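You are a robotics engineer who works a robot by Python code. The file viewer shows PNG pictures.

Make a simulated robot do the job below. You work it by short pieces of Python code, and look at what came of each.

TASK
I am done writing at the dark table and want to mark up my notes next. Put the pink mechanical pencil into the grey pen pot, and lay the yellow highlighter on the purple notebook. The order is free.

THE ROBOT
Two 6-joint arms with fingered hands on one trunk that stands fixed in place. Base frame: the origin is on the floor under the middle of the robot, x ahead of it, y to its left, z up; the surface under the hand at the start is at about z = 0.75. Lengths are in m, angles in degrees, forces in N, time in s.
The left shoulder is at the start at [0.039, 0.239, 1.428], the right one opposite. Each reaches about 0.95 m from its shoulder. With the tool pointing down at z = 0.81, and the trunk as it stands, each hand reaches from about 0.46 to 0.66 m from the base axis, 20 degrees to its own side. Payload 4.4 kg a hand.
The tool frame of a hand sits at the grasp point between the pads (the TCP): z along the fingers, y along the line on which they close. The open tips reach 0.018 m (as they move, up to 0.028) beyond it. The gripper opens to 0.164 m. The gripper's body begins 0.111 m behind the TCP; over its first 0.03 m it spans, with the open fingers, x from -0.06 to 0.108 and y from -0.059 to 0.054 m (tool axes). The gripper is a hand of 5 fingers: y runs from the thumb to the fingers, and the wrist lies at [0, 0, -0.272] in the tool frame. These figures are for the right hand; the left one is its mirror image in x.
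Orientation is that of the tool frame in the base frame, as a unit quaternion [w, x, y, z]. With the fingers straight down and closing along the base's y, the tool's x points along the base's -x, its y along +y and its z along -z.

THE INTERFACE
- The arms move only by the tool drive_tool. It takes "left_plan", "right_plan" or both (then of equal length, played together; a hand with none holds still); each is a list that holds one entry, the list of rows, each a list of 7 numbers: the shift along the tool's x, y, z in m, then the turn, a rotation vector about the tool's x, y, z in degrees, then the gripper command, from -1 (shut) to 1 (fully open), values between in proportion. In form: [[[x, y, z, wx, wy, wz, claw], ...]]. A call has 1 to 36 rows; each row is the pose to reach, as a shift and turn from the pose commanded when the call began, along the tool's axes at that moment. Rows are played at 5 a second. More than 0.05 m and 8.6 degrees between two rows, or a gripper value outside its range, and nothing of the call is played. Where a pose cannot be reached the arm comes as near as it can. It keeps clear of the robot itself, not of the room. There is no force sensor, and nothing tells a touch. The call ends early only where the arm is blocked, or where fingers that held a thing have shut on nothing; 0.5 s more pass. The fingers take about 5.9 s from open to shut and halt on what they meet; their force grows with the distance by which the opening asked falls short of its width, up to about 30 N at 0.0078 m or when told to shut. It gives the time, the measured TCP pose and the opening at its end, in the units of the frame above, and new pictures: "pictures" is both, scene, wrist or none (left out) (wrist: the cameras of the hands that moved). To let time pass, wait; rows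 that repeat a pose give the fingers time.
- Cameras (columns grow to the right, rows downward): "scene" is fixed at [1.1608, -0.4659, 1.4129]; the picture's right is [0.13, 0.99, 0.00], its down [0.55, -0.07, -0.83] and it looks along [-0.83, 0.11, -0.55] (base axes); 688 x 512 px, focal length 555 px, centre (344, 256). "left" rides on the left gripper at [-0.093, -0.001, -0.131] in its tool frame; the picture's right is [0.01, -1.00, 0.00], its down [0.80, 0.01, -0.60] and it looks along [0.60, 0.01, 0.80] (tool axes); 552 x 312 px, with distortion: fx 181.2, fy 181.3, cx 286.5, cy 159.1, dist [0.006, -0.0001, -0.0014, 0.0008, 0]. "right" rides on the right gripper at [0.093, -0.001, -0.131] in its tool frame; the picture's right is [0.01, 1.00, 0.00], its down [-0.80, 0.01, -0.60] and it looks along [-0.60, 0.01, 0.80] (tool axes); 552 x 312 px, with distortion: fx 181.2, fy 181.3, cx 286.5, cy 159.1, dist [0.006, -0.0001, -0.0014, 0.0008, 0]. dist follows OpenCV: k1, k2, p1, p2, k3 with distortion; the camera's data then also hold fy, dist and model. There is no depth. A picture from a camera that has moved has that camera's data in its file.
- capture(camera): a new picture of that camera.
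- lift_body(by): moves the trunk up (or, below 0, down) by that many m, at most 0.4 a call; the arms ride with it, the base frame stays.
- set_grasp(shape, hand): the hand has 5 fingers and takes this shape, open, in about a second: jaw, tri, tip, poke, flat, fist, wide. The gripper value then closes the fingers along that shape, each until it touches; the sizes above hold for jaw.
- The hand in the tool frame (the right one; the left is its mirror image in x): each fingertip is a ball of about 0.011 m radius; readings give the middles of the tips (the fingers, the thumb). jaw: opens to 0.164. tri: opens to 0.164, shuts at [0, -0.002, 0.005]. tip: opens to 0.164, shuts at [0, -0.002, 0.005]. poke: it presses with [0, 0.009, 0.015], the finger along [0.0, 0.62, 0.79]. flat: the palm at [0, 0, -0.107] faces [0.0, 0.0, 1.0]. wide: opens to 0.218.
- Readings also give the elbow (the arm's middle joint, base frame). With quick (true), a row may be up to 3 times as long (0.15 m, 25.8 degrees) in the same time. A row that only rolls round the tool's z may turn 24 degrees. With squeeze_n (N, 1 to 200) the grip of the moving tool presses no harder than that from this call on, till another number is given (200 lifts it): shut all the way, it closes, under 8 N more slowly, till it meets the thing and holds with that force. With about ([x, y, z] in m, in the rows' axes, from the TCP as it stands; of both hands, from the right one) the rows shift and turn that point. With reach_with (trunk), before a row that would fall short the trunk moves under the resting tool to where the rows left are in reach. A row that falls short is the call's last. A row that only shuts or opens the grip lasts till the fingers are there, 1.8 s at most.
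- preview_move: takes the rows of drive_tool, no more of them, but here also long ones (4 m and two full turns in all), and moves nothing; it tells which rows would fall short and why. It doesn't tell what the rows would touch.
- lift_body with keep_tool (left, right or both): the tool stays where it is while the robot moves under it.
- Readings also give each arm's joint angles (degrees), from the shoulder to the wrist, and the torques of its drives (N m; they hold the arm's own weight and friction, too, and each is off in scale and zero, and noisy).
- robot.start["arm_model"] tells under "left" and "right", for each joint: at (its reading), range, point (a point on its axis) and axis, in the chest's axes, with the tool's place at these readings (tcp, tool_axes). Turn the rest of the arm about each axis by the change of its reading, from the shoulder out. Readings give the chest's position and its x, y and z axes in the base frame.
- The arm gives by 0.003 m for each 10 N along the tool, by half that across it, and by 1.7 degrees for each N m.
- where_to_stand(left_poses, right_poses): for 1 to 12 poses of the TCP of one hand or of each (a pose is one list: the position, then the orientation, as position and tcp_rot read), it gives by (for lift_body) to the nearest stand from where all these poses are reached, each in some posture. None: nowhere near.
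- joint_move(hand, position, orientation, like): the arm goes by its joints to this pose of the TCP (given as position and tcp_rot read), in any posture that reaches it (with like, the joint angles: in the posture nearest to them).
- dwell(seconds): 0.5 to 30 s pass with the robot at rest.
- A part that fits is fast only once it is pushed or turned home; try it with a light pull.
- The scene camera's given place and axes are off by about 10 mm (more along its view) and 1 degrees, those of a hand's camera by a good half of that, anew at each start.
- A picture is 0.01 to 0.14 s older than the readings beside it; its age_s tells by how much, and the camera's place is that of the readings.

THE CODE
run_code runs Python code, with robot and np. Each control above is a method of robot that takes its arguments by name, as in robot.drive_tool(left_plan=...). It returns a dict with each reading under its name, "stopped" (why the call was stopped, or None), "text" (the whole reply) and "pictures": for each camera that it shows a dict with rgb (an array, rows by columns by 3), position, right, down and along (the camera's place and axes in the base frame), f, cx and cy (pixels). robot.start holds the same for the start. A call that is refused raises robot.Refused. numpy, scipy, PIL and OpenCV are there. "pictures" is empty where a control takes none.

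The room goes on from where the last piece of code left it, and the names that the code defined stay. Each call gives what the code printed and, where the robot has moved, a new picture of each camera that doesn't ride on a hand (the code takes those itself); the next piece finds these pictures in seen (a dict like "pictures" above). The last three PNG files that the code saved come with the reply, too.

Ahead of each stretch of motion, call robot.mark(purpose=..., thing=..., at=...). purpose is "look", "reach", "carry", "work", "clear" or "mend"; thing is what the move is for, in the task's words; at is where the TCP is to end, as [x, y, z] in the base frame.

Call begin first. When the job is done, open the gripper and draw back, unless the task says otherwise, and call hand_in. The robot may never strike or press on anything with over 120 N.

Request:
begin()

```text
The code runs in /workdir/runs/start0.
time_s: 0.0
left_position: [0.6112, -0.0449, 1.0505]
left_tcp_rot: [0.0, 0.0, 1.0, 0.0]
left_opening: 0.1638
left_shape: jaw
left_fingertips: [[-0.0423, 0.093, 0.006], [-0.0139, 0.0935, 0.0059], [0.014, 0.0924, 0.0057], [0.0435, 0.0933, 0.0065], [0.0003, -0.0971, 0.003]]
left_joint angles: [60.6, -13.4, 0.0, 51.4, 1.0, -107.5, 116.7]
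left_joint torques: [27.92, 1.2, 1.92, 10.98, -0.31, 0.08, 0.11]
left_elbow: [0.3208, 0.1026, 1.2582]
right_position: [0.3499, -0.4418, 1.0774]
right_tcp_rot: [-0.002, 0.0, 1.0, 0.0]
right_opening: 0.164
right_shape: jaw
right_fingertips: [[0.043, 0.093, 0.0075], [0.0142, 0.0937, 0.0075], [-0.0145, 0.0935, 0.0065], [-0.0432, 0.0931, 0.0061], [-0.0003, -0.0959, 0.0044]]
right_joint angles: [0.0, 72.4, 0.0, 122.4, -105.2, 99.2, 121.2]
right_joint torques: [11.91, 17.46, 0.26, 2.71, -0.12, -0.24, -0.38]
right_elbow: [0.0515, -0.5825, 1.3093]
trunk travel left (down, up): [-0.669, 0.073]
chest position: [0.0084, -0.0059, 1.4158]
chest axes: [[1.0, -0.0004, -0.0068], [0.0004, 1.0, 0.0039], [0.0068, -0.0039, 1.0]]
at 0 s; pictures: scene
```

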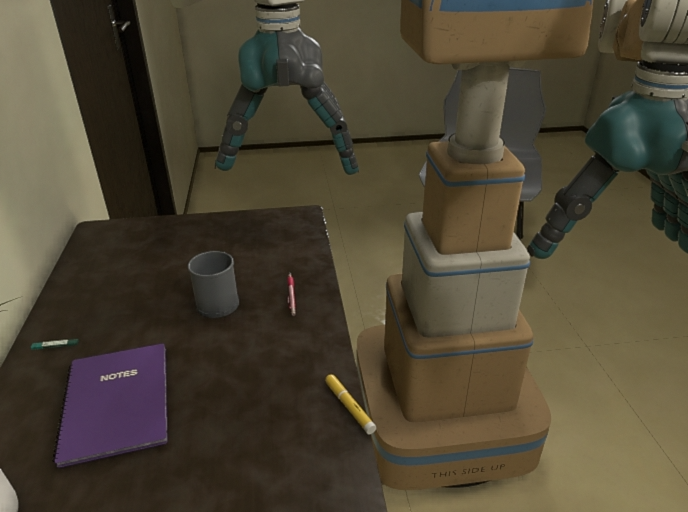

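```python
from PIL import Image
import json
print(robot.start.keys())
print(robot.start['text'])
print(robot.start['arm_model'])
P={}
for c in ['scene','left','right']:
    r=robot.capture(camera=c)
    p=r['pictures'][c]; P[c]=p
    print(c,{k:v for k,v in p.items() if k!='rgb'})
    im=Image.fromarray(p['rgb']); im=im.resize((im.width*2,im.height*2),Image.LANCZOS); im.save(c+'0.png')
```

```text
dict_keys(['stopped', 'text', 'time_s', 'left_position', 'left_tcp_rot', 'left_opening', 'left_shape', 'left_fingertips', 'left_joint angles', 'left_joint torques', 'left_elbow', 'right_position', 'right_tcp_rot', 'right_opening', 'right_shape', 'right_fingertips', 'right_joint angles', 'right_joint torques', 'right_elbow', 'trunk travel left (down, up)', 'chest position', 'chest axes', 'pictures', 'arm_model'])
time_s: 0.0
left_position: [0.6112, -0.0449, 1.0505]
left_tcp_rot: [0.0, 0.0, 1.0, 0.0]
left_opening: 0.1638
left_shape: jaw
left_fingertips: [[-0.0423, 0.093, 0.006], [-0.0139, 0.0935, 0.0059], [0.014, 0.0924, 0.0057], [0.0435, 0.0933, 0.0065], [0.0003, -0.0971, 0.003]]
left_joint angles: [60.6, -13.4, 0.0, 51.4, 1.0, -107.5, 116.7]
left_joint torques: [27.92, 1.2, 1.92, 10.98, -0.31, 0.08, 0.11]
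left_elbow: [0.3208, 0.1026, 1.2582]
right_position: [0.3499, -0.4418, 1.0774]
right_tcp_rot: [-0.002, 0.0, 1.0, 0.0]
right_opening: 0.164
right_shape: jaw
right_fingertips: [[0.043, 0.093, 0.0075], [0.0142, 0.0937, 0.0075], [-0.0145, 0.0935, 0.0065], [-0.0432, 0.0931, 0.0061], [-0.0003, -0.0959, 0.0044]]
right_joint angles: [0.0, 72.4, 0.0, 122.4, -105.2, 99.2, 121.2]
right_joint torques: [11.91, 17.46, 0.26, 2.71, -0.12, -0.24, -0.38]
right_elbow: [0.0515, -0.5825, 1.3093]
trunk travel left (down, up): [-0.669, 0.073]
chest position: [0.0084, -0.0059, 1.4158]
chest axes: [[1.0, -0.0004, -0.0068], [0.0004, 1.0, 0.0039], [0.0068, -0.0039, 1.0]]
{'left': {'at': [60.63, -13.38, 0.0, 51.44, 0.97, -107.46, 116.65], 'range': [[-66.0, 170.0], [-23.0, 147.0], [0.0, 0.0], [2.0, 144.0], [-164.0, 164.0], [-115.0, 115.0], [-172.0, 172.0]], 'point': [[0.012, 0.1759, 0.0005], [0.0305, 0.2447, 0.0107], [0.1104, 0.2062, -0.0475], [0.3119, 0.1084, -0.1573], [0.4094, 0.0601, -0.154], [0.598, -0.0343, -0.0847], [0.5986, -0.0347, -0.1397]], 'axis': [[0.0016, -0.9565, -0.2918], [0.4857, -0.2543, 0.8363], [0.0, 0.0, 0.0], [-0.4432, -0.8963, -0.0152], [-0.8495, 0.4253, -0.3123], [-0.448, -0.894, 0.0009], [-0.0111, 0.0066, 0.9999]], 'slides': [False, False, False, False, False, False, False], 'tcp': [0.601, -0.0361, -0.3567], 'tool_axes': [[-0.9999, -0.0007, -0.0111], [-0.0006, 1.0, -0.0066], [0.0111, -0.0066, -0.9999]]}, 'right': {'at': [0.05, 72.42, 0.0, 122.44, -105.17, 99.23, 121.2], 'range': [[-66.0, 170.0], [-23.0, 147.0], [0.0, 0.0], [2.0, 144.0], [-164.0, 164.0], [-115.0, 115.0], [-172.0, 172.0]], 'point': [[0.012, -0.165, 0.0018], [0.012, -0.2369, 0.0021], [0.0122, -0.3382, -0.0296], [0.0436, -0.5744, -0.1033], [0.1482, -0.5457, -0.0936], [0.3353, -0.4321, -0.0569], [0.3358, -0.4324,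 -0.1119]], 'axis': [[-0.0017, -0.9542, 0.2992], [-1.0, -0.0002, -0.0064], [0.0, 0.0, 0.0], [-0.0061, -0.2984, 0.9544], [0.8428, 0.5122, 0.1655], [-0.5179, 0.8554, -0.01], [0.0097, -0.0058, -0.9999]], 'slides': [False, False, False, False, False, False, False], 'tcp': [0.3379, -0.4336, -0.3289], 'tool_axes': [[-1.0, 0.0, -0.0097], [0.0, 1.0, -0.0058], [0.0097, -0.0058, -0.9999]]}}
scene {'position': array([ 1.1608, -0.4659,  1.4129]), 'right': array([0.1297, 0.9916, 0.    ]), 'down': array([ 0.5477, -0.0716, -0.8336]), 'along': array([-0.8266,  0.1081, -0.5523]), 'f': 555.4, 'cx': 344.0, 'cy': 256.0, 'age_s': 0.114}
left {'position': array([ 0.7064, -0.0448,  1.1813]), 'right': array([-0.0136, -0.9999, -0.0021]), 'down': array([-0.7994,  0.0096,  0.6007]), 'along': array([-0.6006,  0.0098, -0.7995]), 'f': 181.2, 'cx': 286.5, 'cy': 159.1, 'fy': 181.3, 'dist': array([ 0.006 , -0.0001, -0.0014,  0.0008,  0.    ]), 'model': 'radial', 'age_s': 0.037}
right {'position': array([ 0.2565, -0.4431,  1.2083]), 'right': array([-0.011 ,  0.9999,  0.0017]), 'down': array([0.8025, 0.0078, 0.5966]), 'along': array([ 0.5965,  0.0078, -0.8025]), 'f': 181.2, 'cx': 286.5, 'cy': 159.1, 'fy': 181.3, 'dist': array([ 0.006 , -0.0001, -0.0014,  0.0008,  0.    ]), 'model': 'radial', 'age_s': 0.042}
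at 0 s; pictures: scene0.png, left0.png, right0.png
```

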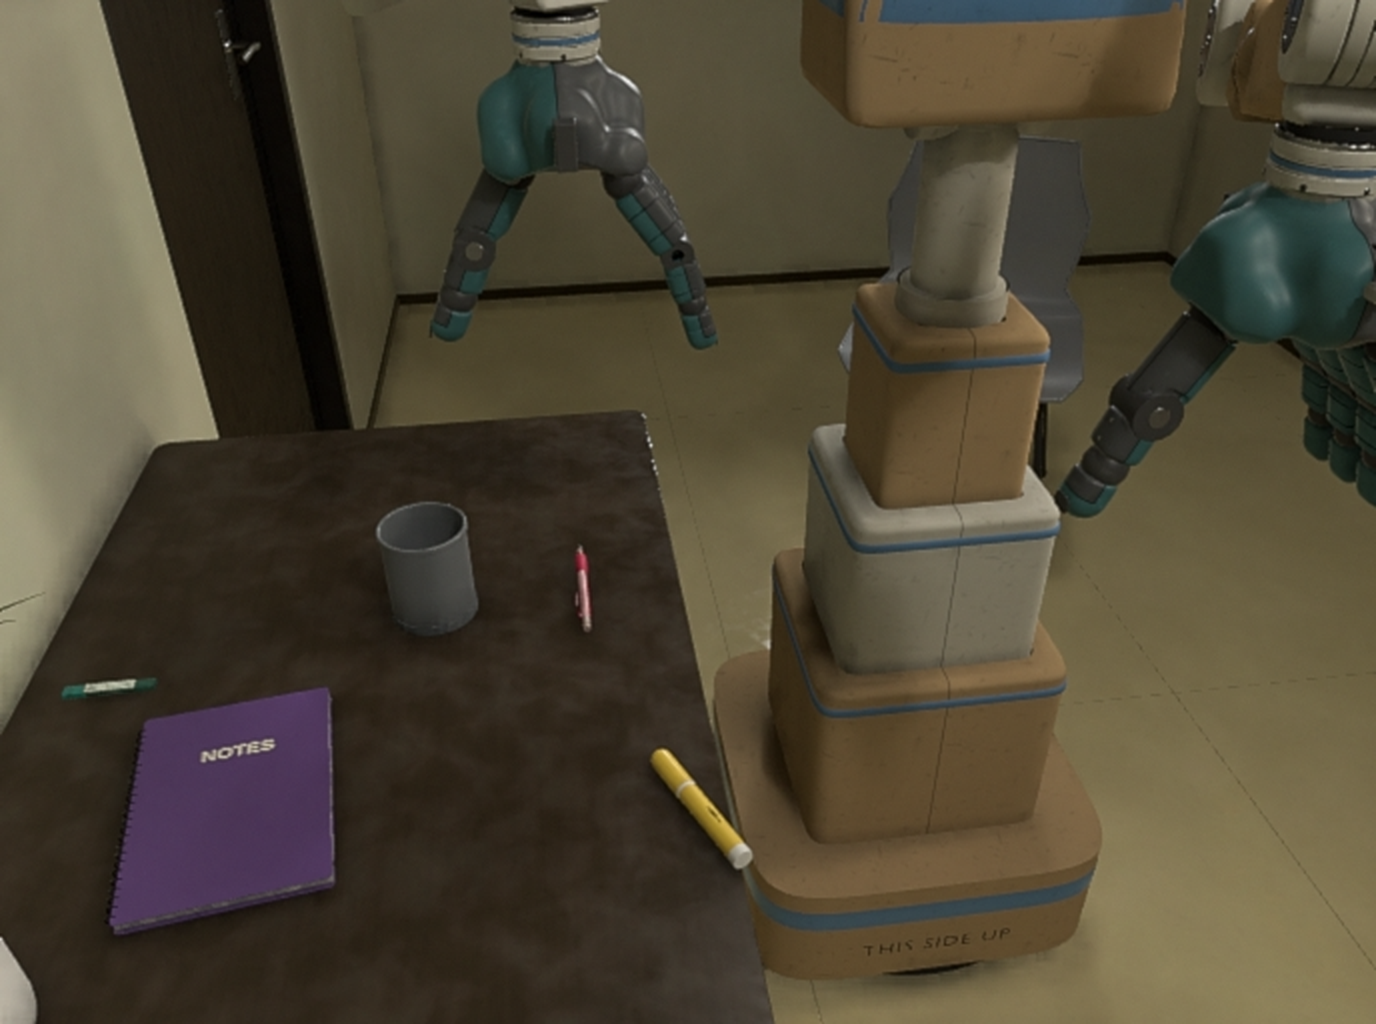

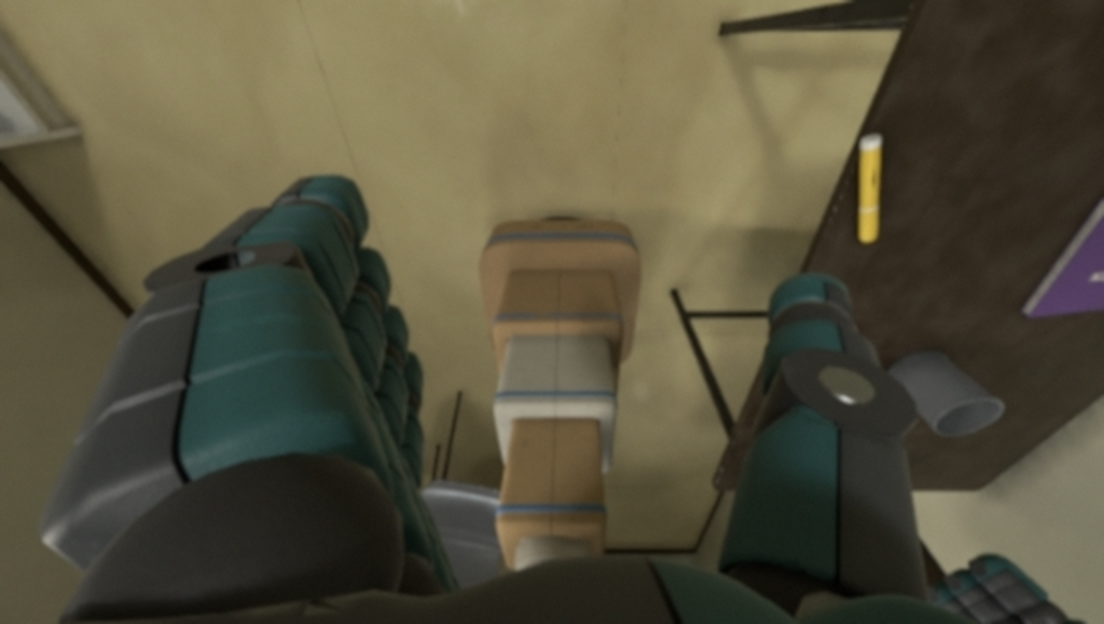

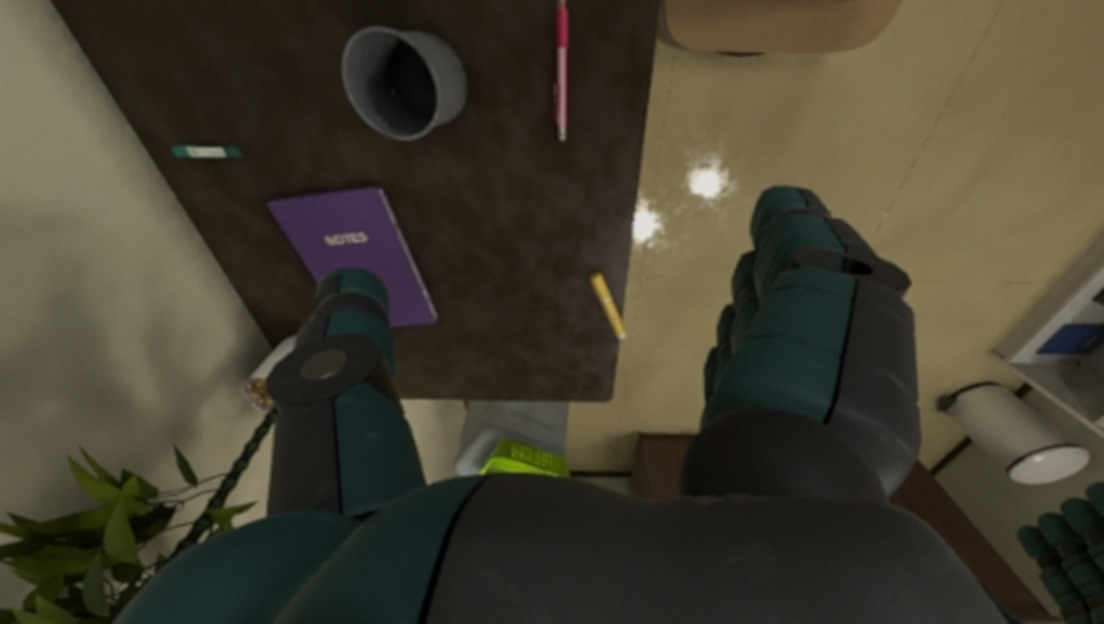

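```python
import cv2
from scipy.spatial.transform import Rotation as Rot, Slerp
def ray(p,u,v):
    if 'dist' in p:
        K=np.array([[p['f'],0,p['cx']],[0,p['fy'],p['cy']],[0,0,1]])
        x,y=cv2.undistortPoints(np.array([[[u,v]]],float),K,np.array(p['dist']))[0,0]
    else: x,y=(u-p['cx'])/p['f'],(v-p['cy'])/p['f']
    d=x*np.array(p['right'])+y*np.array(p['down'])+np.array(p['along'])
    return np.array(p['position']),d/np.linalg.norm(d)
def onz(p,u,v,z):
    o,d=ray(p,u,v); return o+d*(z-o[2])/d[2]
def tri(*obs):
    A=np.zeros((3,3));b=np.zeros(3);rs=[]
    for p,u,v in obs:
        o,d=ray(p,u,v);M=np.eye(3)-np.outer(d,d);A+=M;b+=M@o;rs.append((M,o))
    X=np.linalg.solve(A,b)
    return X.round(4),[round(float(np.linalg.norm(M@(X-o))),4) for M,o in rs]
def proj(p,X):
    d=np.array(X)-p['position']; x=d@p['right']/(d@p['along']); y=d@p['down']/(d@p['along'])
    if 'dist' in p:
        k1,k2,p1,p2,k3=p['dist'];r2=x*x+y*y;f=1+k1*r2+k2*r2*r2
        x,y=x*f+2*p1*x*y+p2*(r2+2*x*x),y*f+p1*(r2+2*y*y)+2*p2*x*y
    return np.array([p['cx']+p['f']*x,p['cy']+p.get('fy',p['f'])*y])
from PIL import ImageDraw
def crop(p,box,s,name=None,grid=10,gamma=1.0,pts=()):
    a=(255*(p['rgb']/255.)**gamma).astype(np.uint8)
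    im=Image.fromarray(a).crop(box); im=im.resize((im.width*s,im.height*s),Image.BICUBIC)
    d=ImageDraw.Draw(im)
    for u in range((box[0]//grid+1)*grid,box[2],grid):
        x=(u-box[0]+.5)*s; d.line([x,0,x,8],fill='white'); d.text((x+2,8),str(u),fill='white')
    for v in range((box[1]//grid+1)*grid,box[3],grid):
        y=(v-box[1]+.5)*s; d.line([0,y,8,y],fill='white'); d.text((10,y-5),str(v),fill='white')
    for u,v in pts:
        x=(u-box[0]+.5)*s;y=(v-box[1]+.5)*s; d.ellipse([x-2,y-2,x+2,y+2],outline='cyan')
    if name: im.save(name)
    return im
crop(P['scene'],(170,235,320,330),9,'a.png',gamma=.8)
crop(P['scene'],(310,360,400,445),10,'b.png',gamma=.8)
crop(P['right'],(160,0,330,180),7,'c.png',gamma=.8)
```

```text
at 0 s; pictures: a.png, b.png, c.png
```

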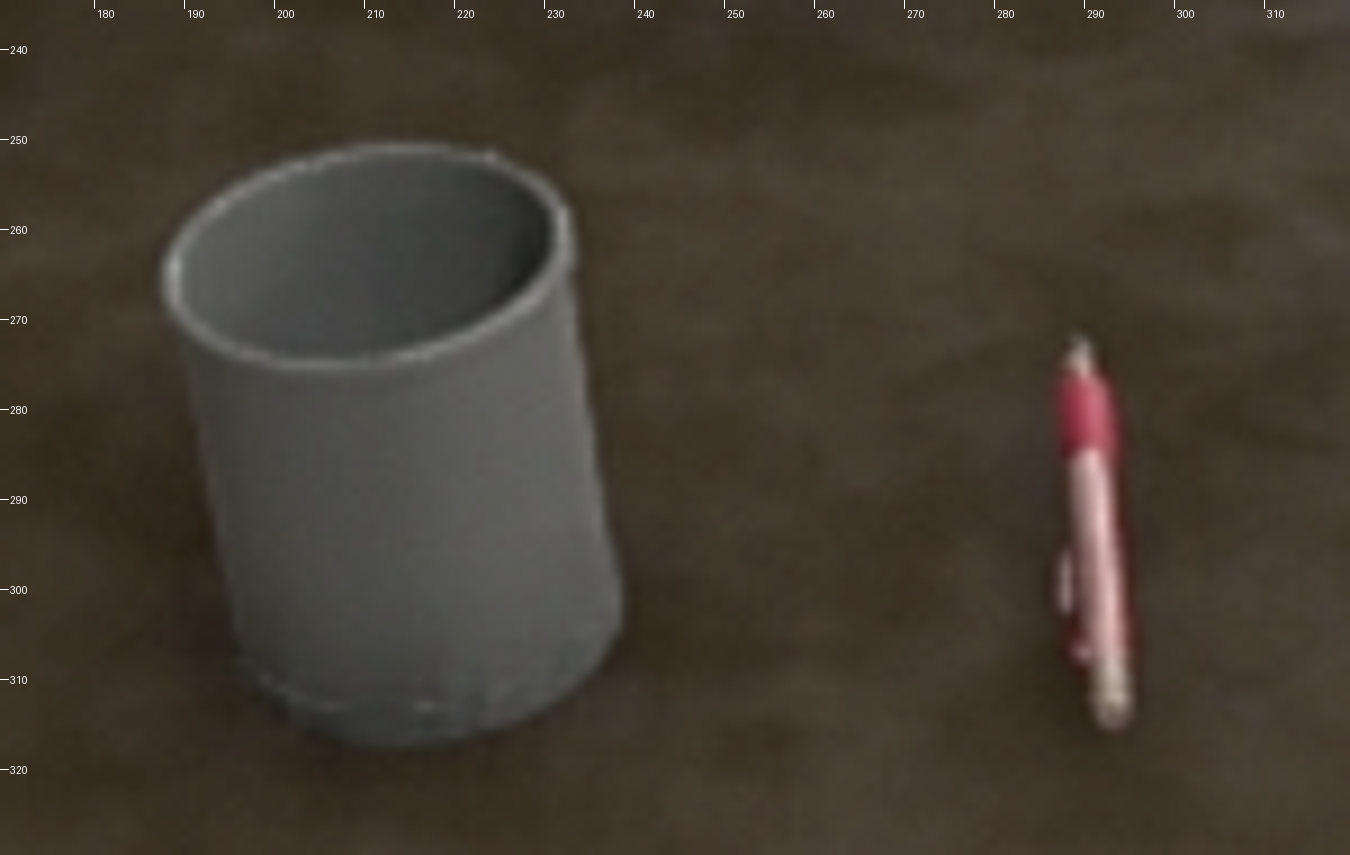

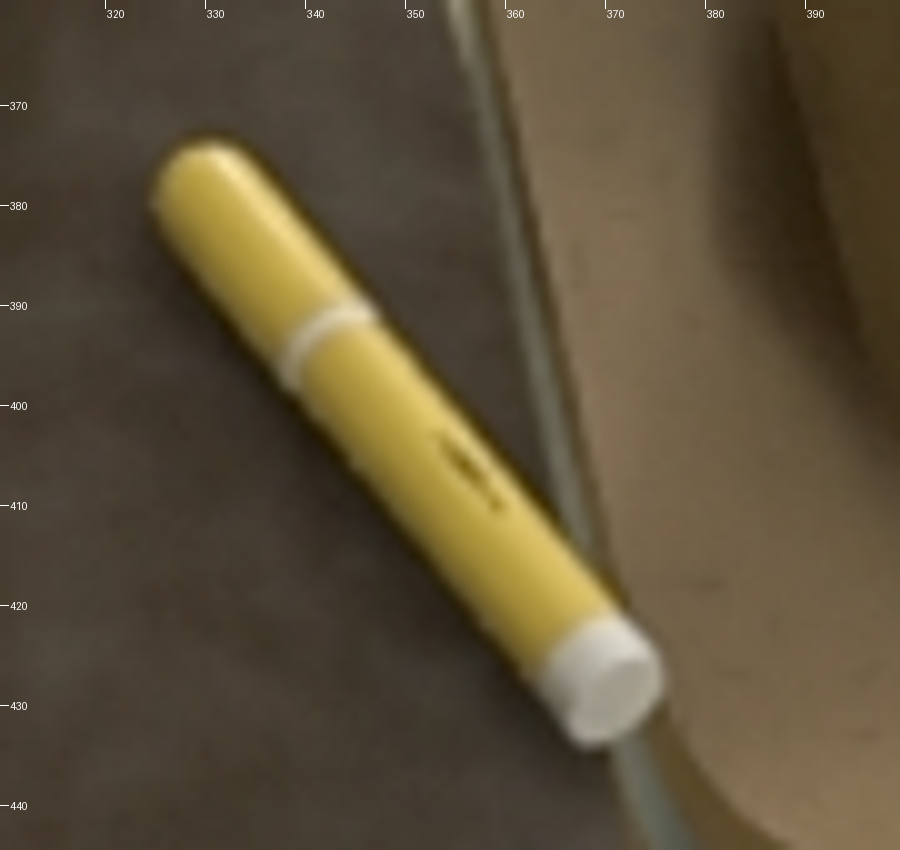

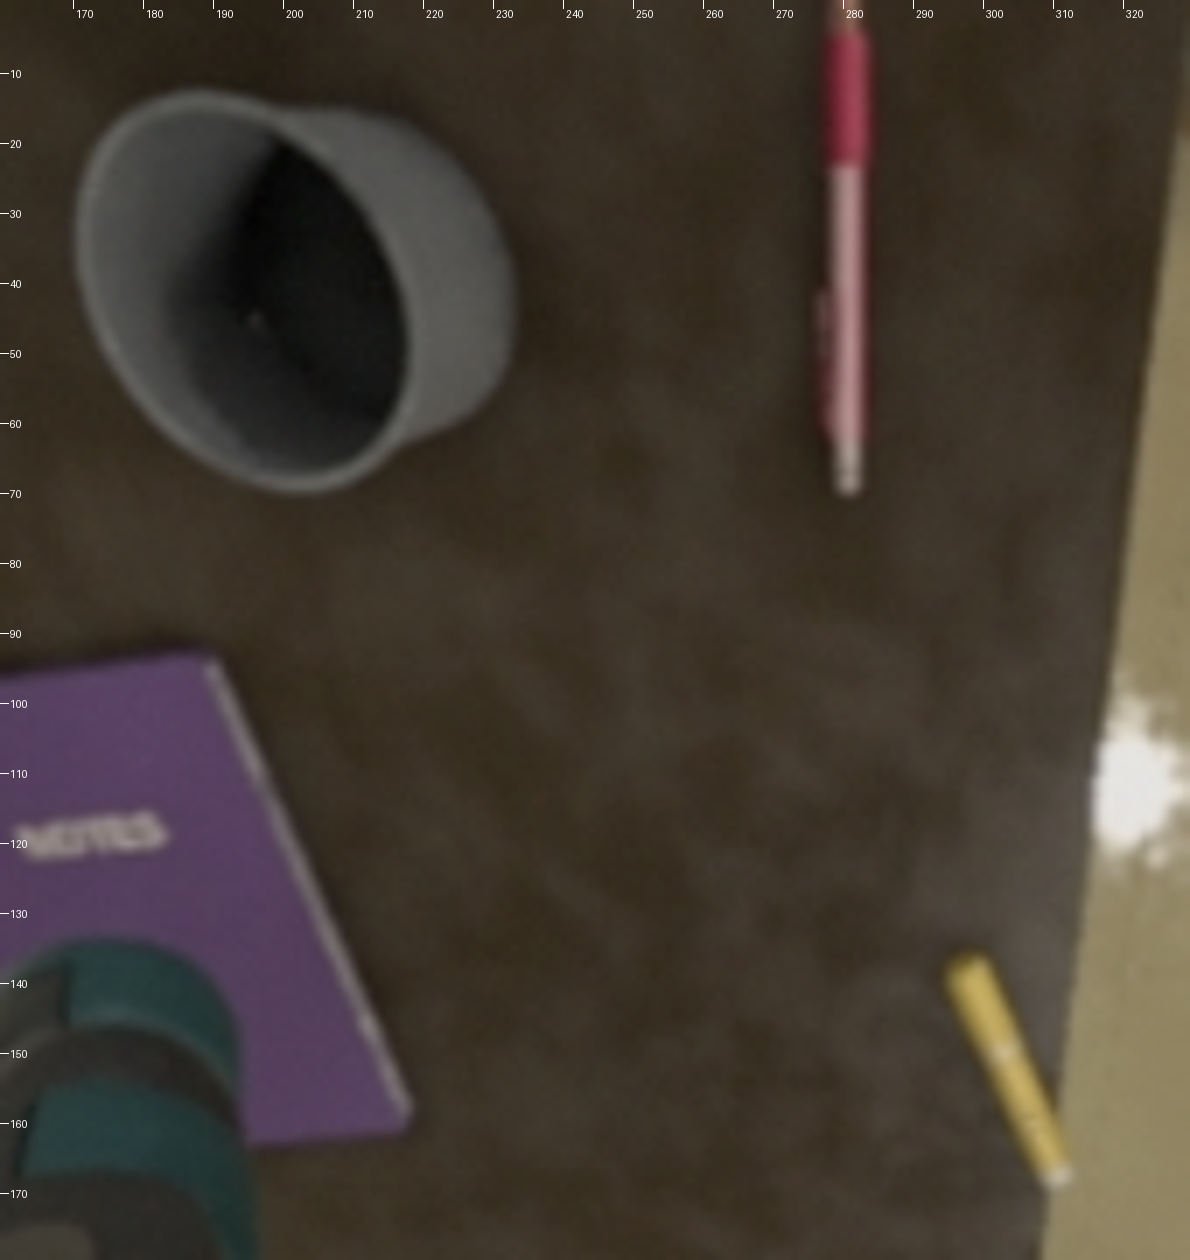

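```python
S,L,R=P['scene'],P['left'],P['right']
crop(L,(400,50,552,230),7,'a.png',gamma=.8)
print('pencil end',tri((S,293.2,314),(R,280.7,70)))
print('pencil grip/barrel',tri((S,290.7,285.5),(R,280.7,23.3)))
print('pencil grip/cone',tri((S,289.8,277),(R,280.7,4.3)))
print('hl ring',tri((S,342.5,394.5),(R,302.8,149.5),(L,434.5,104.5)))
print('hl end',tri((S,370.7,429),(R,310.8,168.5),(L,435.5,67.5)))
print('hl cap',tri((S,329.5,377.5),(R,297.5,137),(L,433.5,120.5)))
print('pot rim',tri((S,210.3,263),(R,194.3,41.3),(L,484.5,207.5)))
print('nb corner',tri((S,164.5,344.3),(R,188.8,92.8),(L,513.5,157.5)))
print('nb corner2',tri((S,166.8,438.5),(R,217.3,160.5)))
print('nb corner3',tri((S,72.5,360),(R,134,101)))
print('green',tri((S,54.5,343),(R,103,75.5)))
for z in (.75,):
  print('pencil',onz(S,289.5,272,z+.005),onz(S,293.2,314,z+.005),onz(R,280.7,70,z+.005))
  print('hl',onz(S,329.5,377.5,z+.008),onz(S,370.7,429,z+.008),onz(R,297.5,137,z+.008),onz(R,310.8,168.5,z+.008),onz(L,433.5,120.5,z+.008),onz(L,435.5,67.5,z+.008))
  print('table',[onz(S,u,v,z).round(3) for u,v in [(322,205),(386,510),(78,222),(0,365)]])
  print('nb',[onz(S,u,v,z+.01).round(3) for u,v in [(164.5,344.3),(166.8,438.5),(57,462),(72.5,360)]])
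```

```text
pencil end (array([ 0.343 , -0.4553,  0.7436]), [0.0002, 0.0002])
pencil grip/barrel (array([ 0.2563, -0.455 ,  0.7467]), [0.0007, 0.0007])
pencil grip/cone (array([ 0.2272, -0.4551,  0.747 ]), [0.001, 0.001])
hl ring (array([ 0.5535, -0.3904,  0.7555]), [0.0076, 0.0027, 0.0087])
hl end (array([ 0.6289, -0.3584,  0.7539]), [0.0037, 0.0024, 0.0047])
hl cap (array([ 0.5125, -0.4074,  0.7541]), [0.0084, 0.0023, 0.0092])
pot rim (array([ 0.2818, -0.6001,  0.8412]), [0.0081, 0.0014, 0.0088])
nb corner (array([ 0.3943, -0.6832,  0.7534]), [0.0093, 0.0024, 0.0105])
nb corner2 (array([ 0.606 , -0.6555,  0.7481]), [0.003, 0.003])
nb corner3 (array([ 0.4198, -0.8323,  0.7456]), [0.0009, 0.0009])
green (array([ 0.3619, -0.8809,  0.7381]), [0.0, 0.0])
pencil [ 0.22066584 -0.45592942  0.755     ] [ 0.35686803 -0.45568649  0.755     ] [ 0.34089516 -0.45474769  0.755     ]
hl [ 0.52773014 -0.40657627  0.758     ] [ 0.63671971 -0.35824925  0.758     ] [ 0.51280936 -0.40836407  0.758     ] [ 0.62817401 -0.360052    0.758     ] [ 0.50420551 -0.40890888  0.758     ] [ 0.62490844 -0.35602925  0.758     ]
table [array([-0.068, -0.361,  0.75 ]), array([ 0.759, -0.359,  0.75 ]), array([-0.059, -0.945,  0.75 ]), array([ 0.421, -0.948,  0.75 ])]
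nb [array([ 0.416, -0.679,  0.76 ]), array([ 0.617, -0.649,  0.76 ]), array([ 0.638, -0.792,  0.76 ]), array([ 0.435, -0.825,  0.76 ])]
at 0 s; pictures: a.png
```

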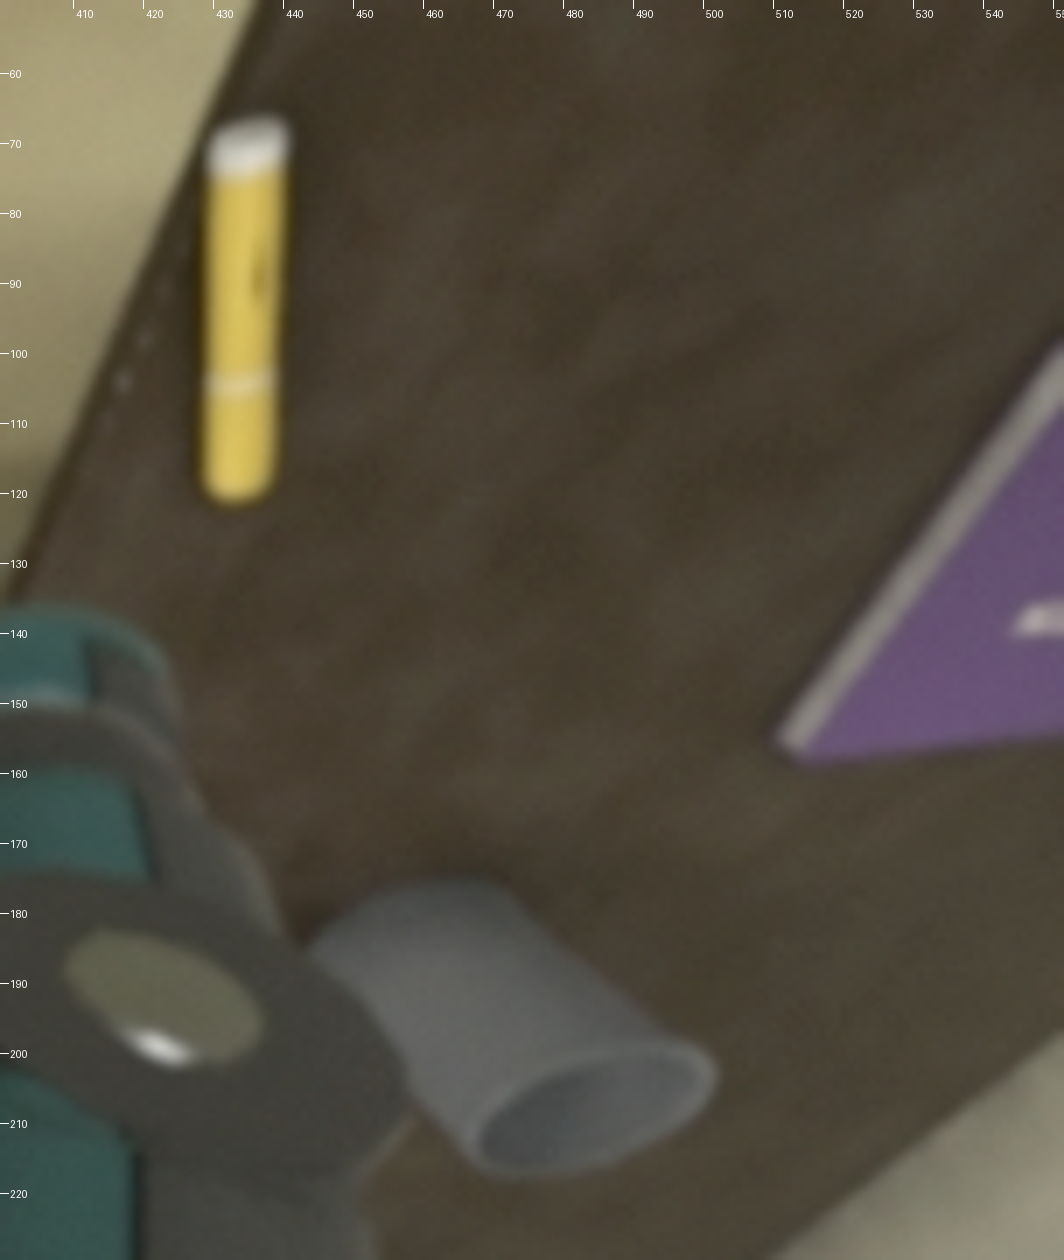

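```python
from scipy.optimize import least_squares
def Rq(q): return Rot.from_quat([q[1],q[2],q[3],q[0]])
def qR(r):
    x,y,z,w=r.as_quat(); return [float(w),float(x),float(y),float(z)]
R0=Rq([0,0,1,0])
def ori(yaw=0,pitch=0,roll=0):
    # yaw about base z; pitch about tool y; roll about tool x
    return Rot.from_euler('z',yaw,degrees=True)*R0*Rot.from_euler('y',pitch,degrees=True)*Rot.from_euler('x',roll,degrees=True)
M=robot.start['arm_model']['right']
st=robot.start
def fk(q,st):
    Rr=np.eye(3);t=np.zeros(3);pts=[]
    for i in range(7):
        p=np.array(M['point'][i]);a=np.array(M['axis'][i]);pts.append(Rr@p+t)
        if i==2: continue
        Ri=Rot.from_rotvec(a/np.linalg.norm(a)*np.radians(q[i]-M['at'][i])).as_matrix()
        t=t+Rr@(p-Ri@p);Rr=Rr@Ri
    C=np.array(st['chest axes']).T;c=np.array(st['chest position'])
    return C@(Rr@np.array(M['tcp'])+t)+c, C@Rr@np.array(M['tool_axes']).T,[C@p+c for p in pts]
print(fk(M['at'],st)[:2])
idx=[0,1,3,4,5,6]
lo=np.array([M['range'][i][0] for i in idx]);hi=np.array([M['range'][i][1] for i in idx])
def ik(pos,r,q0,st):
    def f(x):
        q=np.zeros(7);q[idx]=x;p,Rm,_=fk(q,st)
        return np.r_[(p-pos),0.3*(Rot.from_matrix(Rm)*r.inv()).as_rotvec()]
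    s=least_squares(f,np.clip(np.array(q0)[idx],lo+.1,hi-.1),bounds=(lo,hi))
    q=np.zeros(7);q[idx]=s.x
    return q,np.linalg.norm(s.fun)
np.set_printoptions(precision=4,suppress=True,linewidth=160)
qg,e=ik([.31,-.455,.768],ori(),M['at'],st);print('pencil',qg.round(),e)
print(ori(0,-90).as_matrix())
for pitch in (-90,-70,70,90):
  for yaw in (-90,-60,-30,0,30,60,90,120):
    q,e=ik([.28,-.60,.89],ori(yaw,pitch),qg,st);pts=fk(q,st)[2]
    print(pitch,yaw,q.round(),round(e,3),'elbow',pts[3].round(2),'wrist',pts[5].round(2))
def pose(p,r): return list(map(float,p))+qR(r)
for nm,ps in [('pencil',[pose([.31,-.455,.768],ori())]),('hl',[pose([.57,-.385,.768],ori(23))]),('nb',[pose([.51,-.74,.78],ori(23))]),('nb2',[pose([.48,-.72,.78],ori(23))])]:
    print(nm,robot.where_to_stand(right_poses=ps)['text'])
```

```text
(array([ 0.34389004, -0.43835245,  1.08291124]), array([[-1.00006596e+00,  3.60560000e-04,  2.89836000e-03],
       [ 4.37830000e-04,  1.00002262e+00, -1.90427000e-03],
       [-2.90000000e-03, -1.90000000e-03, -9.99988580e-01]]))
pencil [  -9.   31.    0.   91. -149.   82.   88.] 2.8756901164850318e-11
[[-0.  0.  1.]
 [ 0.  1.  0.]
 [-1.  0. -0.]]
-90 -90 [ -17.   59.    0.  109. -164.   92.  172.] 0.303 elbow [-0.03 -0.54  1.24] wrist [ 0.29 -0.51  1.19]
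-90 -60 [ -25.   12.    0.   81. -100.  -57.   40.] 0.0 elbow [-0.11 -0.31  1.09] wrist [ 0.14 -0.36  0.89]
-90 -30 [ -33.   24.    0.   75. -133.  -45.   80.] 0.0 elbow [-0.15 -0.37  1.13] wrist [ 0.04 -0.46  0.89]
-90 0 [ -32.   36.    0.   63. -164.  -55.  115.] 0.028 elbow [-0.14 -0.44  1.16] wrist [ 0.01 -0.58  0.91]
-90 30 [ -3.  43.   0.  10. -21. 100. -48.] 0.03 elbow [ 0.03 -0.49  1.16] wrist [ 0.04 -0.71  0.92]
-90 60 [  3.  50.   0.  10. -44. 111. -49.] 0.094 elbow [ 0.07 -0.51  1.19] wrist [ 0.11 -0.76  0.98]
-90 90 [  7.  52.   0.  21. -67. 115. -52.] 0.152 elbow [ 0.09 -0.52  1.21] wrist [ 0.21 -0.77  1.02]
-90 120 [  30.   48.    0.    2. -121.  115.  -85.] 0.194 elbow [ 0.21 -0.49  1.23] wrist [ 0.34 -0.72  1.04]
-70 -90 [ -14.   53.    0.  105. -164.   91.  172.] 0.216 elbow [-0.03 -0.52  1.21] wrist [ 0.3  -0.51  1.16]
-70 -60 [ -30.   61.    0.  112. -164.   61.  172.] 0.186 elbow [-0.09 -0.54  1.27] wrist [ 0.21 -0.51  1.15]
-70 -30 [-41.  32.   0.  97. -86. -23.  40.] 0.0 elbow [-0.19 -0.41  1.18] wrist [ 0.06 -0.47  0.98]
-70 0 [ -42.   46.    0.   84. -164.  -28.  119.] 0.019 elbow [-0.18 -0.48  1.23] wrist [ 0.02 -0.58  0.99]
-70 30 [-20.  51.   0.  44. -25.  73. -38.] 0.0 elbow [-0.06 -0.51  1.2 ] wrist [ 0.06 -0.73  0.98]
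-70 60 [  6.  53.   0.  10. -57. 104. -50.] 0.039 elbow [ 0.08 -0.52  1.21] wrist [ 0.14 -0.78  1.02]
-70 90 [ 17.  54.   0.  10. -85. 114. -62.] 0.086 elbow [ 0.14 -0.52  1.23] wrist [ 0.24 -0.78  1.06]
-70 120 [  33.   50.    0.    2. -124.  115.  -86.] 0.11 elbow [ 0.22 -0.49  1.25] wrist [ 0.35 -0.74  1.08]
70 -90 [ 17.  54.   0.  10. -85. 114. 118.] 0.086 elbow [ 0.14 -0.52  1.23] wrist [ 0.24 -0.78  1.06]
70 -60 [  33.   50.    0.    2. -124.  115.   94.] 0.11 elbow [ 0.22 -0.49  1.25] wrist [ 0.35 -0.74  1.08]
70 -30 [  40.   43.    0.    3. -155.  115.   74.] 0.097 elbow [ 0.26 -0.45  1.25] wrist [ 0.44 -0.66  1.07]
70 0 [  34.   38.    0.   19. -164.  115.   61.] 0.094 elbow [ 0.24 -0.44  1.21] wrist [ 0.47 -0.61  1.05]
70 30 [  13.   41.    0.   59. -164.  115.   46.] 0.156 elbow [ 0.13 -0.47  1.16] wrist [ 0.42 -0.58  1.08]
70 60 [  -7.   49.    0.  100. -164.  115.   31.] 0.181 elbow [ 0.01 -0.51  1.18] wrist [ 0.34 -0.5   1.16]
70 90 [ -23.   59.    0.  116. -164.   93.   16.] 0.189 elbow [-0.06 -0.54  1.24] wrist [ 0.25 -0.48  1.18]
70 120 [ -32.   64.    0.  115. -164.   63.   -1.] 0.185 elbow [-0.09 -0.55  1.28] wrist [ 0.21 -0.51  1.16]
90 -90 [  7.  52.   0.  21. -67. 115. 128.] 0.152 elbow [ 0.09 -0.52  1.21] wrist [ 0.21 -0.77  1.02]
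90 -60 [  30.   48.    0.    2. -121.  115.   95.] 0.194 elbow [ 0.21 -0.49  1.23] wrist [ 0.34 -0.72  1.04]
90 -30 [  38.   39.    0.    2. -161.  115.   71.] 0.176 elbow [ 0.26 -0.44  1.23] wrist [ 0.43 -0.63  1.03]
90 0 [  36.   37.    0.    8. -164.  115.   64.] 0.181 elbow [ 0.25 -0.43  1.22] wrist [ 0.45 -0.61  1.02]
90 30 [  15.   41.    0.   49. -164.  115.   48.] 0.249 elbow [ 0.14 -0.47  1.17] wrist [ 0.42 -0.61  1.06]
90 60 [ -12.   54.    0.  103. -164.  115.   32.] 0.271 elbow [-0.01 -0.53  1.21] wrist [ 0.31 -0.51  1.17]
90 90 [ -27.   67.    0.  121. -164.   96.   23.] 0.276 elbow [-0.07 -0.57  1.29] wrist [ 0.24 -0.48  1.21]
90 120 [ -34.   73.    0.  120. -164.   70.    8.] 0.279 elbow [-0.08 -0.57  1.33] wrist [ 0.21 -0.5   1.2 ]
pencil by: 0.0
hl by: -0.2
nb by: None
nb2 by: -0.4
at 0 s; pictures: scene
```

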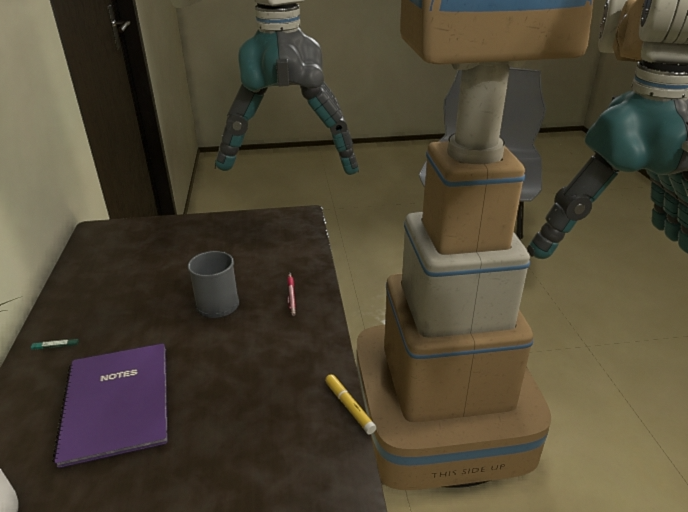

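```python
for p in ([.51,-.74,.78],[.495,-.73,.78],[.48,-.72,.78]):
  for yaw,pit,rol in [(20,0,0),(20,-5,0),(20,0,5),(20,-5,5),(30,0,10),(20,-10,0),(20,0,-6)]:
    print(p,yaw,pit,rol,ori(yaw,pit,rol).as_matrix()[:,2].round(2),robot.where_to_stand(right_poses=[pose(p,ori(yaw,pit,rol))])['text'])
# bundle adjust
obs={'pe':[('S',293.2,314),('R',280.7,70)],'pg':[('S',290.7,286.5),('R',280.7,23.3)],'pc':[('S',289.8,277.5),('R',280.7,4.3)],
'hr':[('S',342.8,395.0),('R',302.6,148.8),('L',433.7,104.3)],'he':[('S',370.7,429),('R',310.6,167.8),('L',435.3,67.2)],'hc':[('S',330,378.5),('R',297.5,137),('L',433.3,120.3)],
'rim':[('S',210.3,263),('R',194.3,41.8),('L',484.0,207.5)],'n1':[('S',164.5,344.3),('R',188.8,92.8),('L',513.7,158.7)],'n2':[('S',166.8,438.5),('R',217.3,160.8)],'n3':[('S',72.5,360),('R',134,101)],'g':[('S',54.5,343),('R',103,75.5)]}
cams={'S':S,'R':R,'L':L}
def adj(p,x):
    B=np.array([p['right'],p['down'],p['along']]).T
    B2=B@Rot.from_rotvec(x[3:]).as_matrix()
    q=dict(p);q['position']=p['position']+B@x[:3];q['right'],q['down'],q['along']=B2.T;return q
names=list(obs);X0=np.array([tri(*[(cams[c],u,v) for c,u,v in obs[n]])[0] for n in names])
hts={'pe':.005,'pg':.005,'pc':.005,'hr':.0085,'he':.0085,'hc':.0085,'n1':.01,'n2':.01,'n3':.01,'g':.006}
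def f(x):
    cs={k:adj(cams[k],x[6*i:6*i+6]) for i,k in enumerate('SRL')};X=x[19:].reshape(-1,3);r=[]
    for n,Xi in zip(names,X):
        for c,u,v in obs[n]: r+=list((proj(cs[c],Xi)-[u,v])/.6)
        if n in hts: r.append((Xi[2]-x[18]-hts[n])/.0015)
    r+=list(x[:3]/.008)+list(x[3:6]/.012)+list(x[6:9]/.004)+list(x[9:12]/.007)+list(x[12:15]/.004)+list(x[15:18]/.007)
    return np.array(r)
s=least_squares(f,np.r_[np.zeros(18),.75,X0.ravel()]);cov=np.linalg.inv(s.jac.T@s.jac)
print(s.cost,s.x[:19],np.sqrt(cov[18,18]))
for n,Xi in zip(names,s.x[19:].reshape(-1,3)):print(n,Xi)
ba0=s.x
```

```text
[0.51, -0.74, 0.78] 20 0 0 [ 0.  0. -1.] by: None
[0.51, -0.74, 0.78] 20 -5 0 [ 0.08  0.03 -1.  ] by: None
[0.51, -0.74, 0.78] 20 0 5 [ 0.03 -0.08 -1.  ] by: -0.5
[0.51, -0.74, 0.78] 20 -5 5 [ 0.11 -0.05 -0.99] by: -0.4
[0.51, -0.74, 0.78] 30 0 10 [ 0.09 -0.15 -0.98] by: -0.4
[0.51, -0.74, 0.78] 20 -10 0 [ 0.16  0.06 -0.98] by: None
[0.51, -0.74, 0.78] 20 0 -6 [-0.04  0.1  -0.99] by: None
[0.495, -0.73, 0.78] 20 0 0 [ 0.  0. -1.] by: None
[0.495, -0.73, 0.78] 20 -5 0 [ 0.08  0.03 -1.  ] by: -0.4
[0.495, -0.73, 0.78] 20 0 5 [ 0.03 -0.08 -1.  ] by: -0.4
[0.495, -0.73, 0.78] 20 -5 5 [ 0.11 -0.05 -0.99] by: -0.4
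[0.495, -0.73, 0.78] 30 0 10 [ 0.09 -0.15 -0.98] by: -0.4
[0.495, -0.73, 0.78] 20 -10 0 [ 0.16  0.06 -0.98] by: -0.4
[0.495, -0.73, 0.78] 20 0 -6 [-0.04  0.1  -0.99] by: None
[0.48, -0.72, 0.78] 20 0 0 [ 0.  0. -1.] by: -0.4
[0.48, -0.72, 0.78] 20 -5 0 [ 0.08  0.03 -1.  ] by: -0.4
[0.48, -0.72, 0.78] 20 0 5 [ 0.03 -0.08 -1.  ] by: -0.4
[0.48, -0.72, 0.78] 20 -5 5 [ 0.11 -0.05 -0.99] by: -0.4
[0.48, -0.72, 0.78] 30 0 10 [ 0.09 -0.15 -0.98] by: -0.4
[0.48, -0.72, 0.78] 20 -10 0 [ 0.16  0.06 -0.98] by: -0.4
[0.48, -0.72, 0.78] 20 0 -6 [-0.04  0.1  -0.99] by: None
21.487761677532756 [-0.0032 -0.0031 -0.0022  0.0016  0.0045  0.0054  0.0036  0.0009 -0.0039  0.0028 -0.0023 -0.0093  0.0028 -0.0041  0.0026  0.0082 -0.0029 -0.0075  0.7429] 0.005506564642524119
pe [ 0.3402 -0.4544  0.7478]
pg [ 0.2535 -0.4542  0.7482]
pc [ 0.2241 -0.4542  0.7489]
hr [ 0.5545 -0.3888  0.751 ]
he [ 0.6295 -0.357   0.7521]
hc [ 0.5154 -0.4054  0.7508]
rim [ 0.2821 -0.6006  0.8381]
n1 [ 0.3958 -0.6833  0.7522]
n2 [ 0.6044 -0.6535  0.7533]
n3 [ 0.4188 -0.8303  0.7535]
g [ 0.3616 -0.8777  0.7479]
at 0 s; pictures: scene
```

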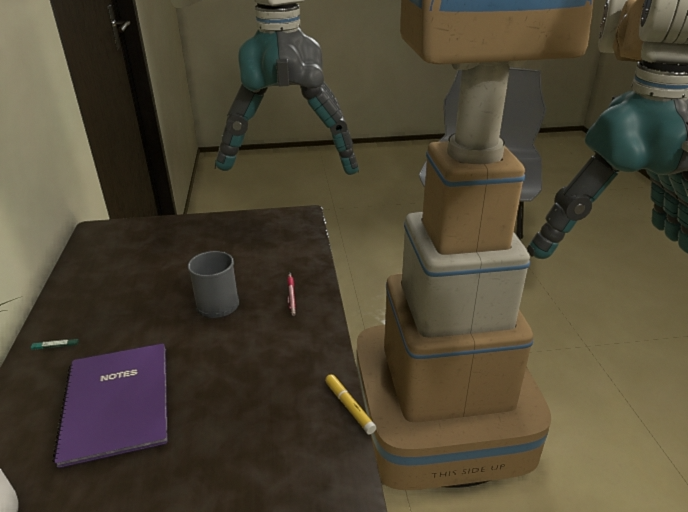

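```python
robot.mark(purpose='reach',thing='pink mechanical pencil',at=[0.305,-0.4545,0.765])
r=robot.set_grasp(shape='tri',hand='right');print(r['text']);st=r
p=robot.capture(camera='right')['pictures']['right'];crop(p,(0,0,552,312),2,'a.png',grid=50,gamma=.8)
```

```text
time_s: 0.9
left_position: [0.613, -0.0435, 1.049]
left_tcp_rot: [-0.001, 0.0, 1.0, 0.0]
left_opening: 0.1638
left_shape: jaw
left_fingertips: [[-0.0423, 0.093, 0.006], [-0.0139, 0.0935, 0.0059], [0.014, 0.0924, 0.0057], [0.0435, 0.0933, 0.0065], [0.0003, -0.0971, 0.003]]
left_joint angles: [60.6, -13.4, 0.0, 51.5, 1.0, -107.6, 116.6]
left_joint torques: [28.18, 1.92, 2.23, 10.87, -0.31, 0.07, 0.1]
left_elbow: [0.3183, 0.1033, 1.2554]
right_position: [0.3501, -0.441, 1.0774]
right_tcp_rot: [-0.003, 0.0, 1.0, 0.001]
right_opening: 0.164
right_shape: tri
right_fingertips: [[0.043, 0.093, 0.0075], [0.0142, 0.0937, 0.0075], [-0.0145, 0.0935, 0.0065], [-0.0432, 0.0931, 0.0061], [-0.0003, -0.0959, 0.0044]]
right_joint angles: [0.1, 72.3, 0.0, 122.4, -105.1, 99.4, 121.2]
right_joint torques: [11.13, 17.29, 0.45, 2.5, -0.11, -0.21, -0.35]
right_elbow: [0.0504, -0.5792, 1.3091]
trunk travel left (down, up): [-0.669, 0.073]
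chest position: [0.0084, -0.0059, 1.4158]
chest axes: [[1.0, 0.0001, -0.0068], [0.0, 1.0, 0.0039], [0.0068, -0.0039, 1.0]]
at 1 s; pictures: scene, a.png
```

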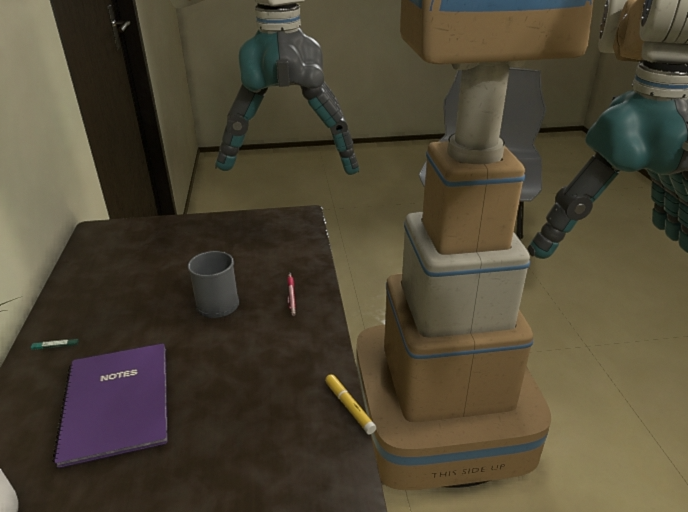

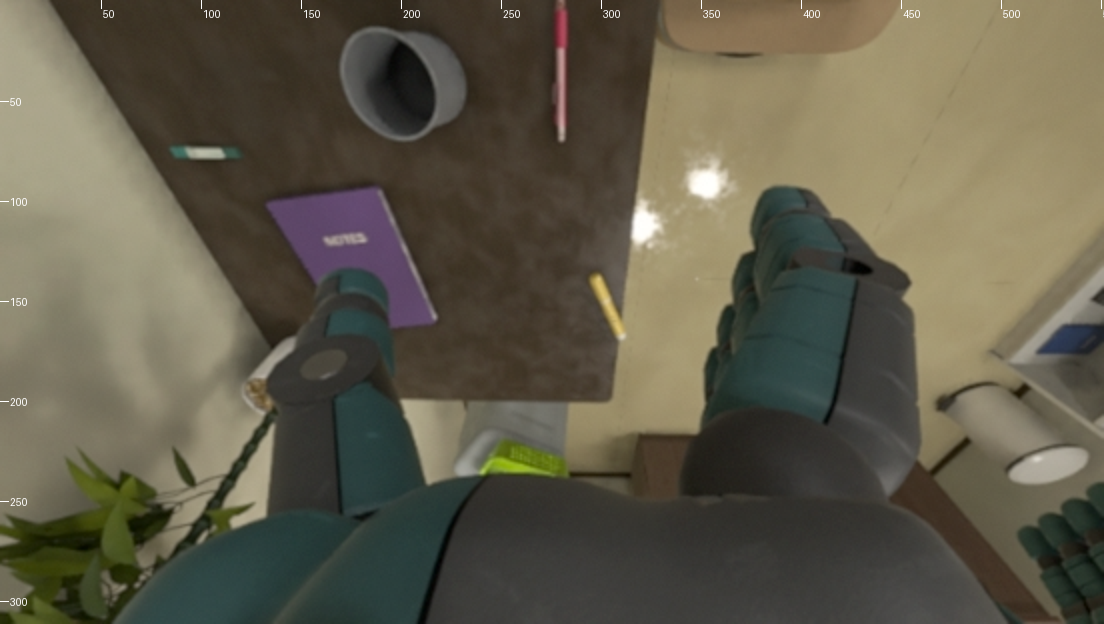

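```python
cmd={'p':np.array([0.3501,-0.4412,1.0774]),'r':Rq(st['right_tcp_rot']),'g':1.0}
log=[];views=[('R0',R)]
def rows_of(poses):
    out=[]
    for p,r,g in poses:
        out.append([float(v) for v in np.r_[cmd['r'].inv().apply(np.array(p)-cmd['p']),np.degrees((cmd['r'].inv()*r).as_rotvec()),g]])
    return out
def show(r):
    for k in ['stopped','time_s','right_position','right_tcp_rot','right_opening','right_fingertips','right_joint angles','right_joint torques','right_elbow','chest position']: print(k,r.get(k))
    Rm=Rq(r['right_tcp_rot']);print('tips',(Rm.apply(r['right_fingertips'])+r['right_position']).round(4).tolist())
    print('err',(np.array(r['right_position'])-cmd['p']).round(4),np.degrees((cmd['r'].inv()*Rm).as_rotvec()).round(2))
def play(poses,**kw):
    global st
    r=robot.drive_tool(right_plan=[rows_of(poses)],**kw);st=r;log.append(r)
    cmd['p'],cmd['r'],cmd['g']=np.array(poses[-1][0],float),poses[-1][1],poses[-1][2]
    show(r)
    if r['stopped']: print(r['text'])
    return r
def sm(t): return t*t*(3-2*t)
def line(p,r,g,n,frm=None,ease=True):
    p0,r0,g0=frm or (cmd['p'],cmd['r'],cmd['g']);p0=np.array(p0);rv=(r0.inv()*r).as_rotvec();o=[]
    for i in range(1,n+1):
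        t=i/n;s=sm(t) if ease else t
        o.append((p0+(np.array(p)-p0)*s,r0*Rot.from_rotvec(rv*s),g0+(g-g0)*t))
    return o
def look(name):
    p=robot.capture(camera='right')['pictures']['right'];views.append((name,p));crop(p,(0,0,552,312),2,'a.png',grid=50,gamma=.8);return p
r=play(line([.31,-.453,.87],ori(),-0.45,22))
R1=look('R1')
```

```text
stopped None
time_s 6.4
right_position [0.3085, -0.4537, 0.874]
right_tcp_rot [0.001, 0.0, 1.0, 0.001]
right_opening 0.0448
right_fingertips [[0.0434, 0.0338, 0.0051], [0.0146, 0.0341, 0.0054], [-0.0142, 0.0341, 0.0061], [-0.0427, 0.0348, 0.0053], [-0.0002, -0.0372, 0.0029]]
right_joint angles [-12.4, 42.9, 0.0, 109.3, -138.0, 92.0, 99.3]
right_joint torques [8.99, 12.79, 0.06, 6.46, -0.23, -0.01, -0.38]
right_elbow [-0.0267, -0.4829, 1.1605]
chest position [0.0079, -0.0059, 1.4167]
tips [[0.2651, -0.4199, 0.8689], [0.2939, -0.4196, 0.8686], [0.3227, -0.4196, 0.868], [0.3512, -0.4189, 0.8689], [0.3087, -0.4909, 0.871]]
err [-0.0015 -0.0007  0.004 ] [-0.11 -0.11  0.  ]
at 6 s; pictures: scene, a.png
```

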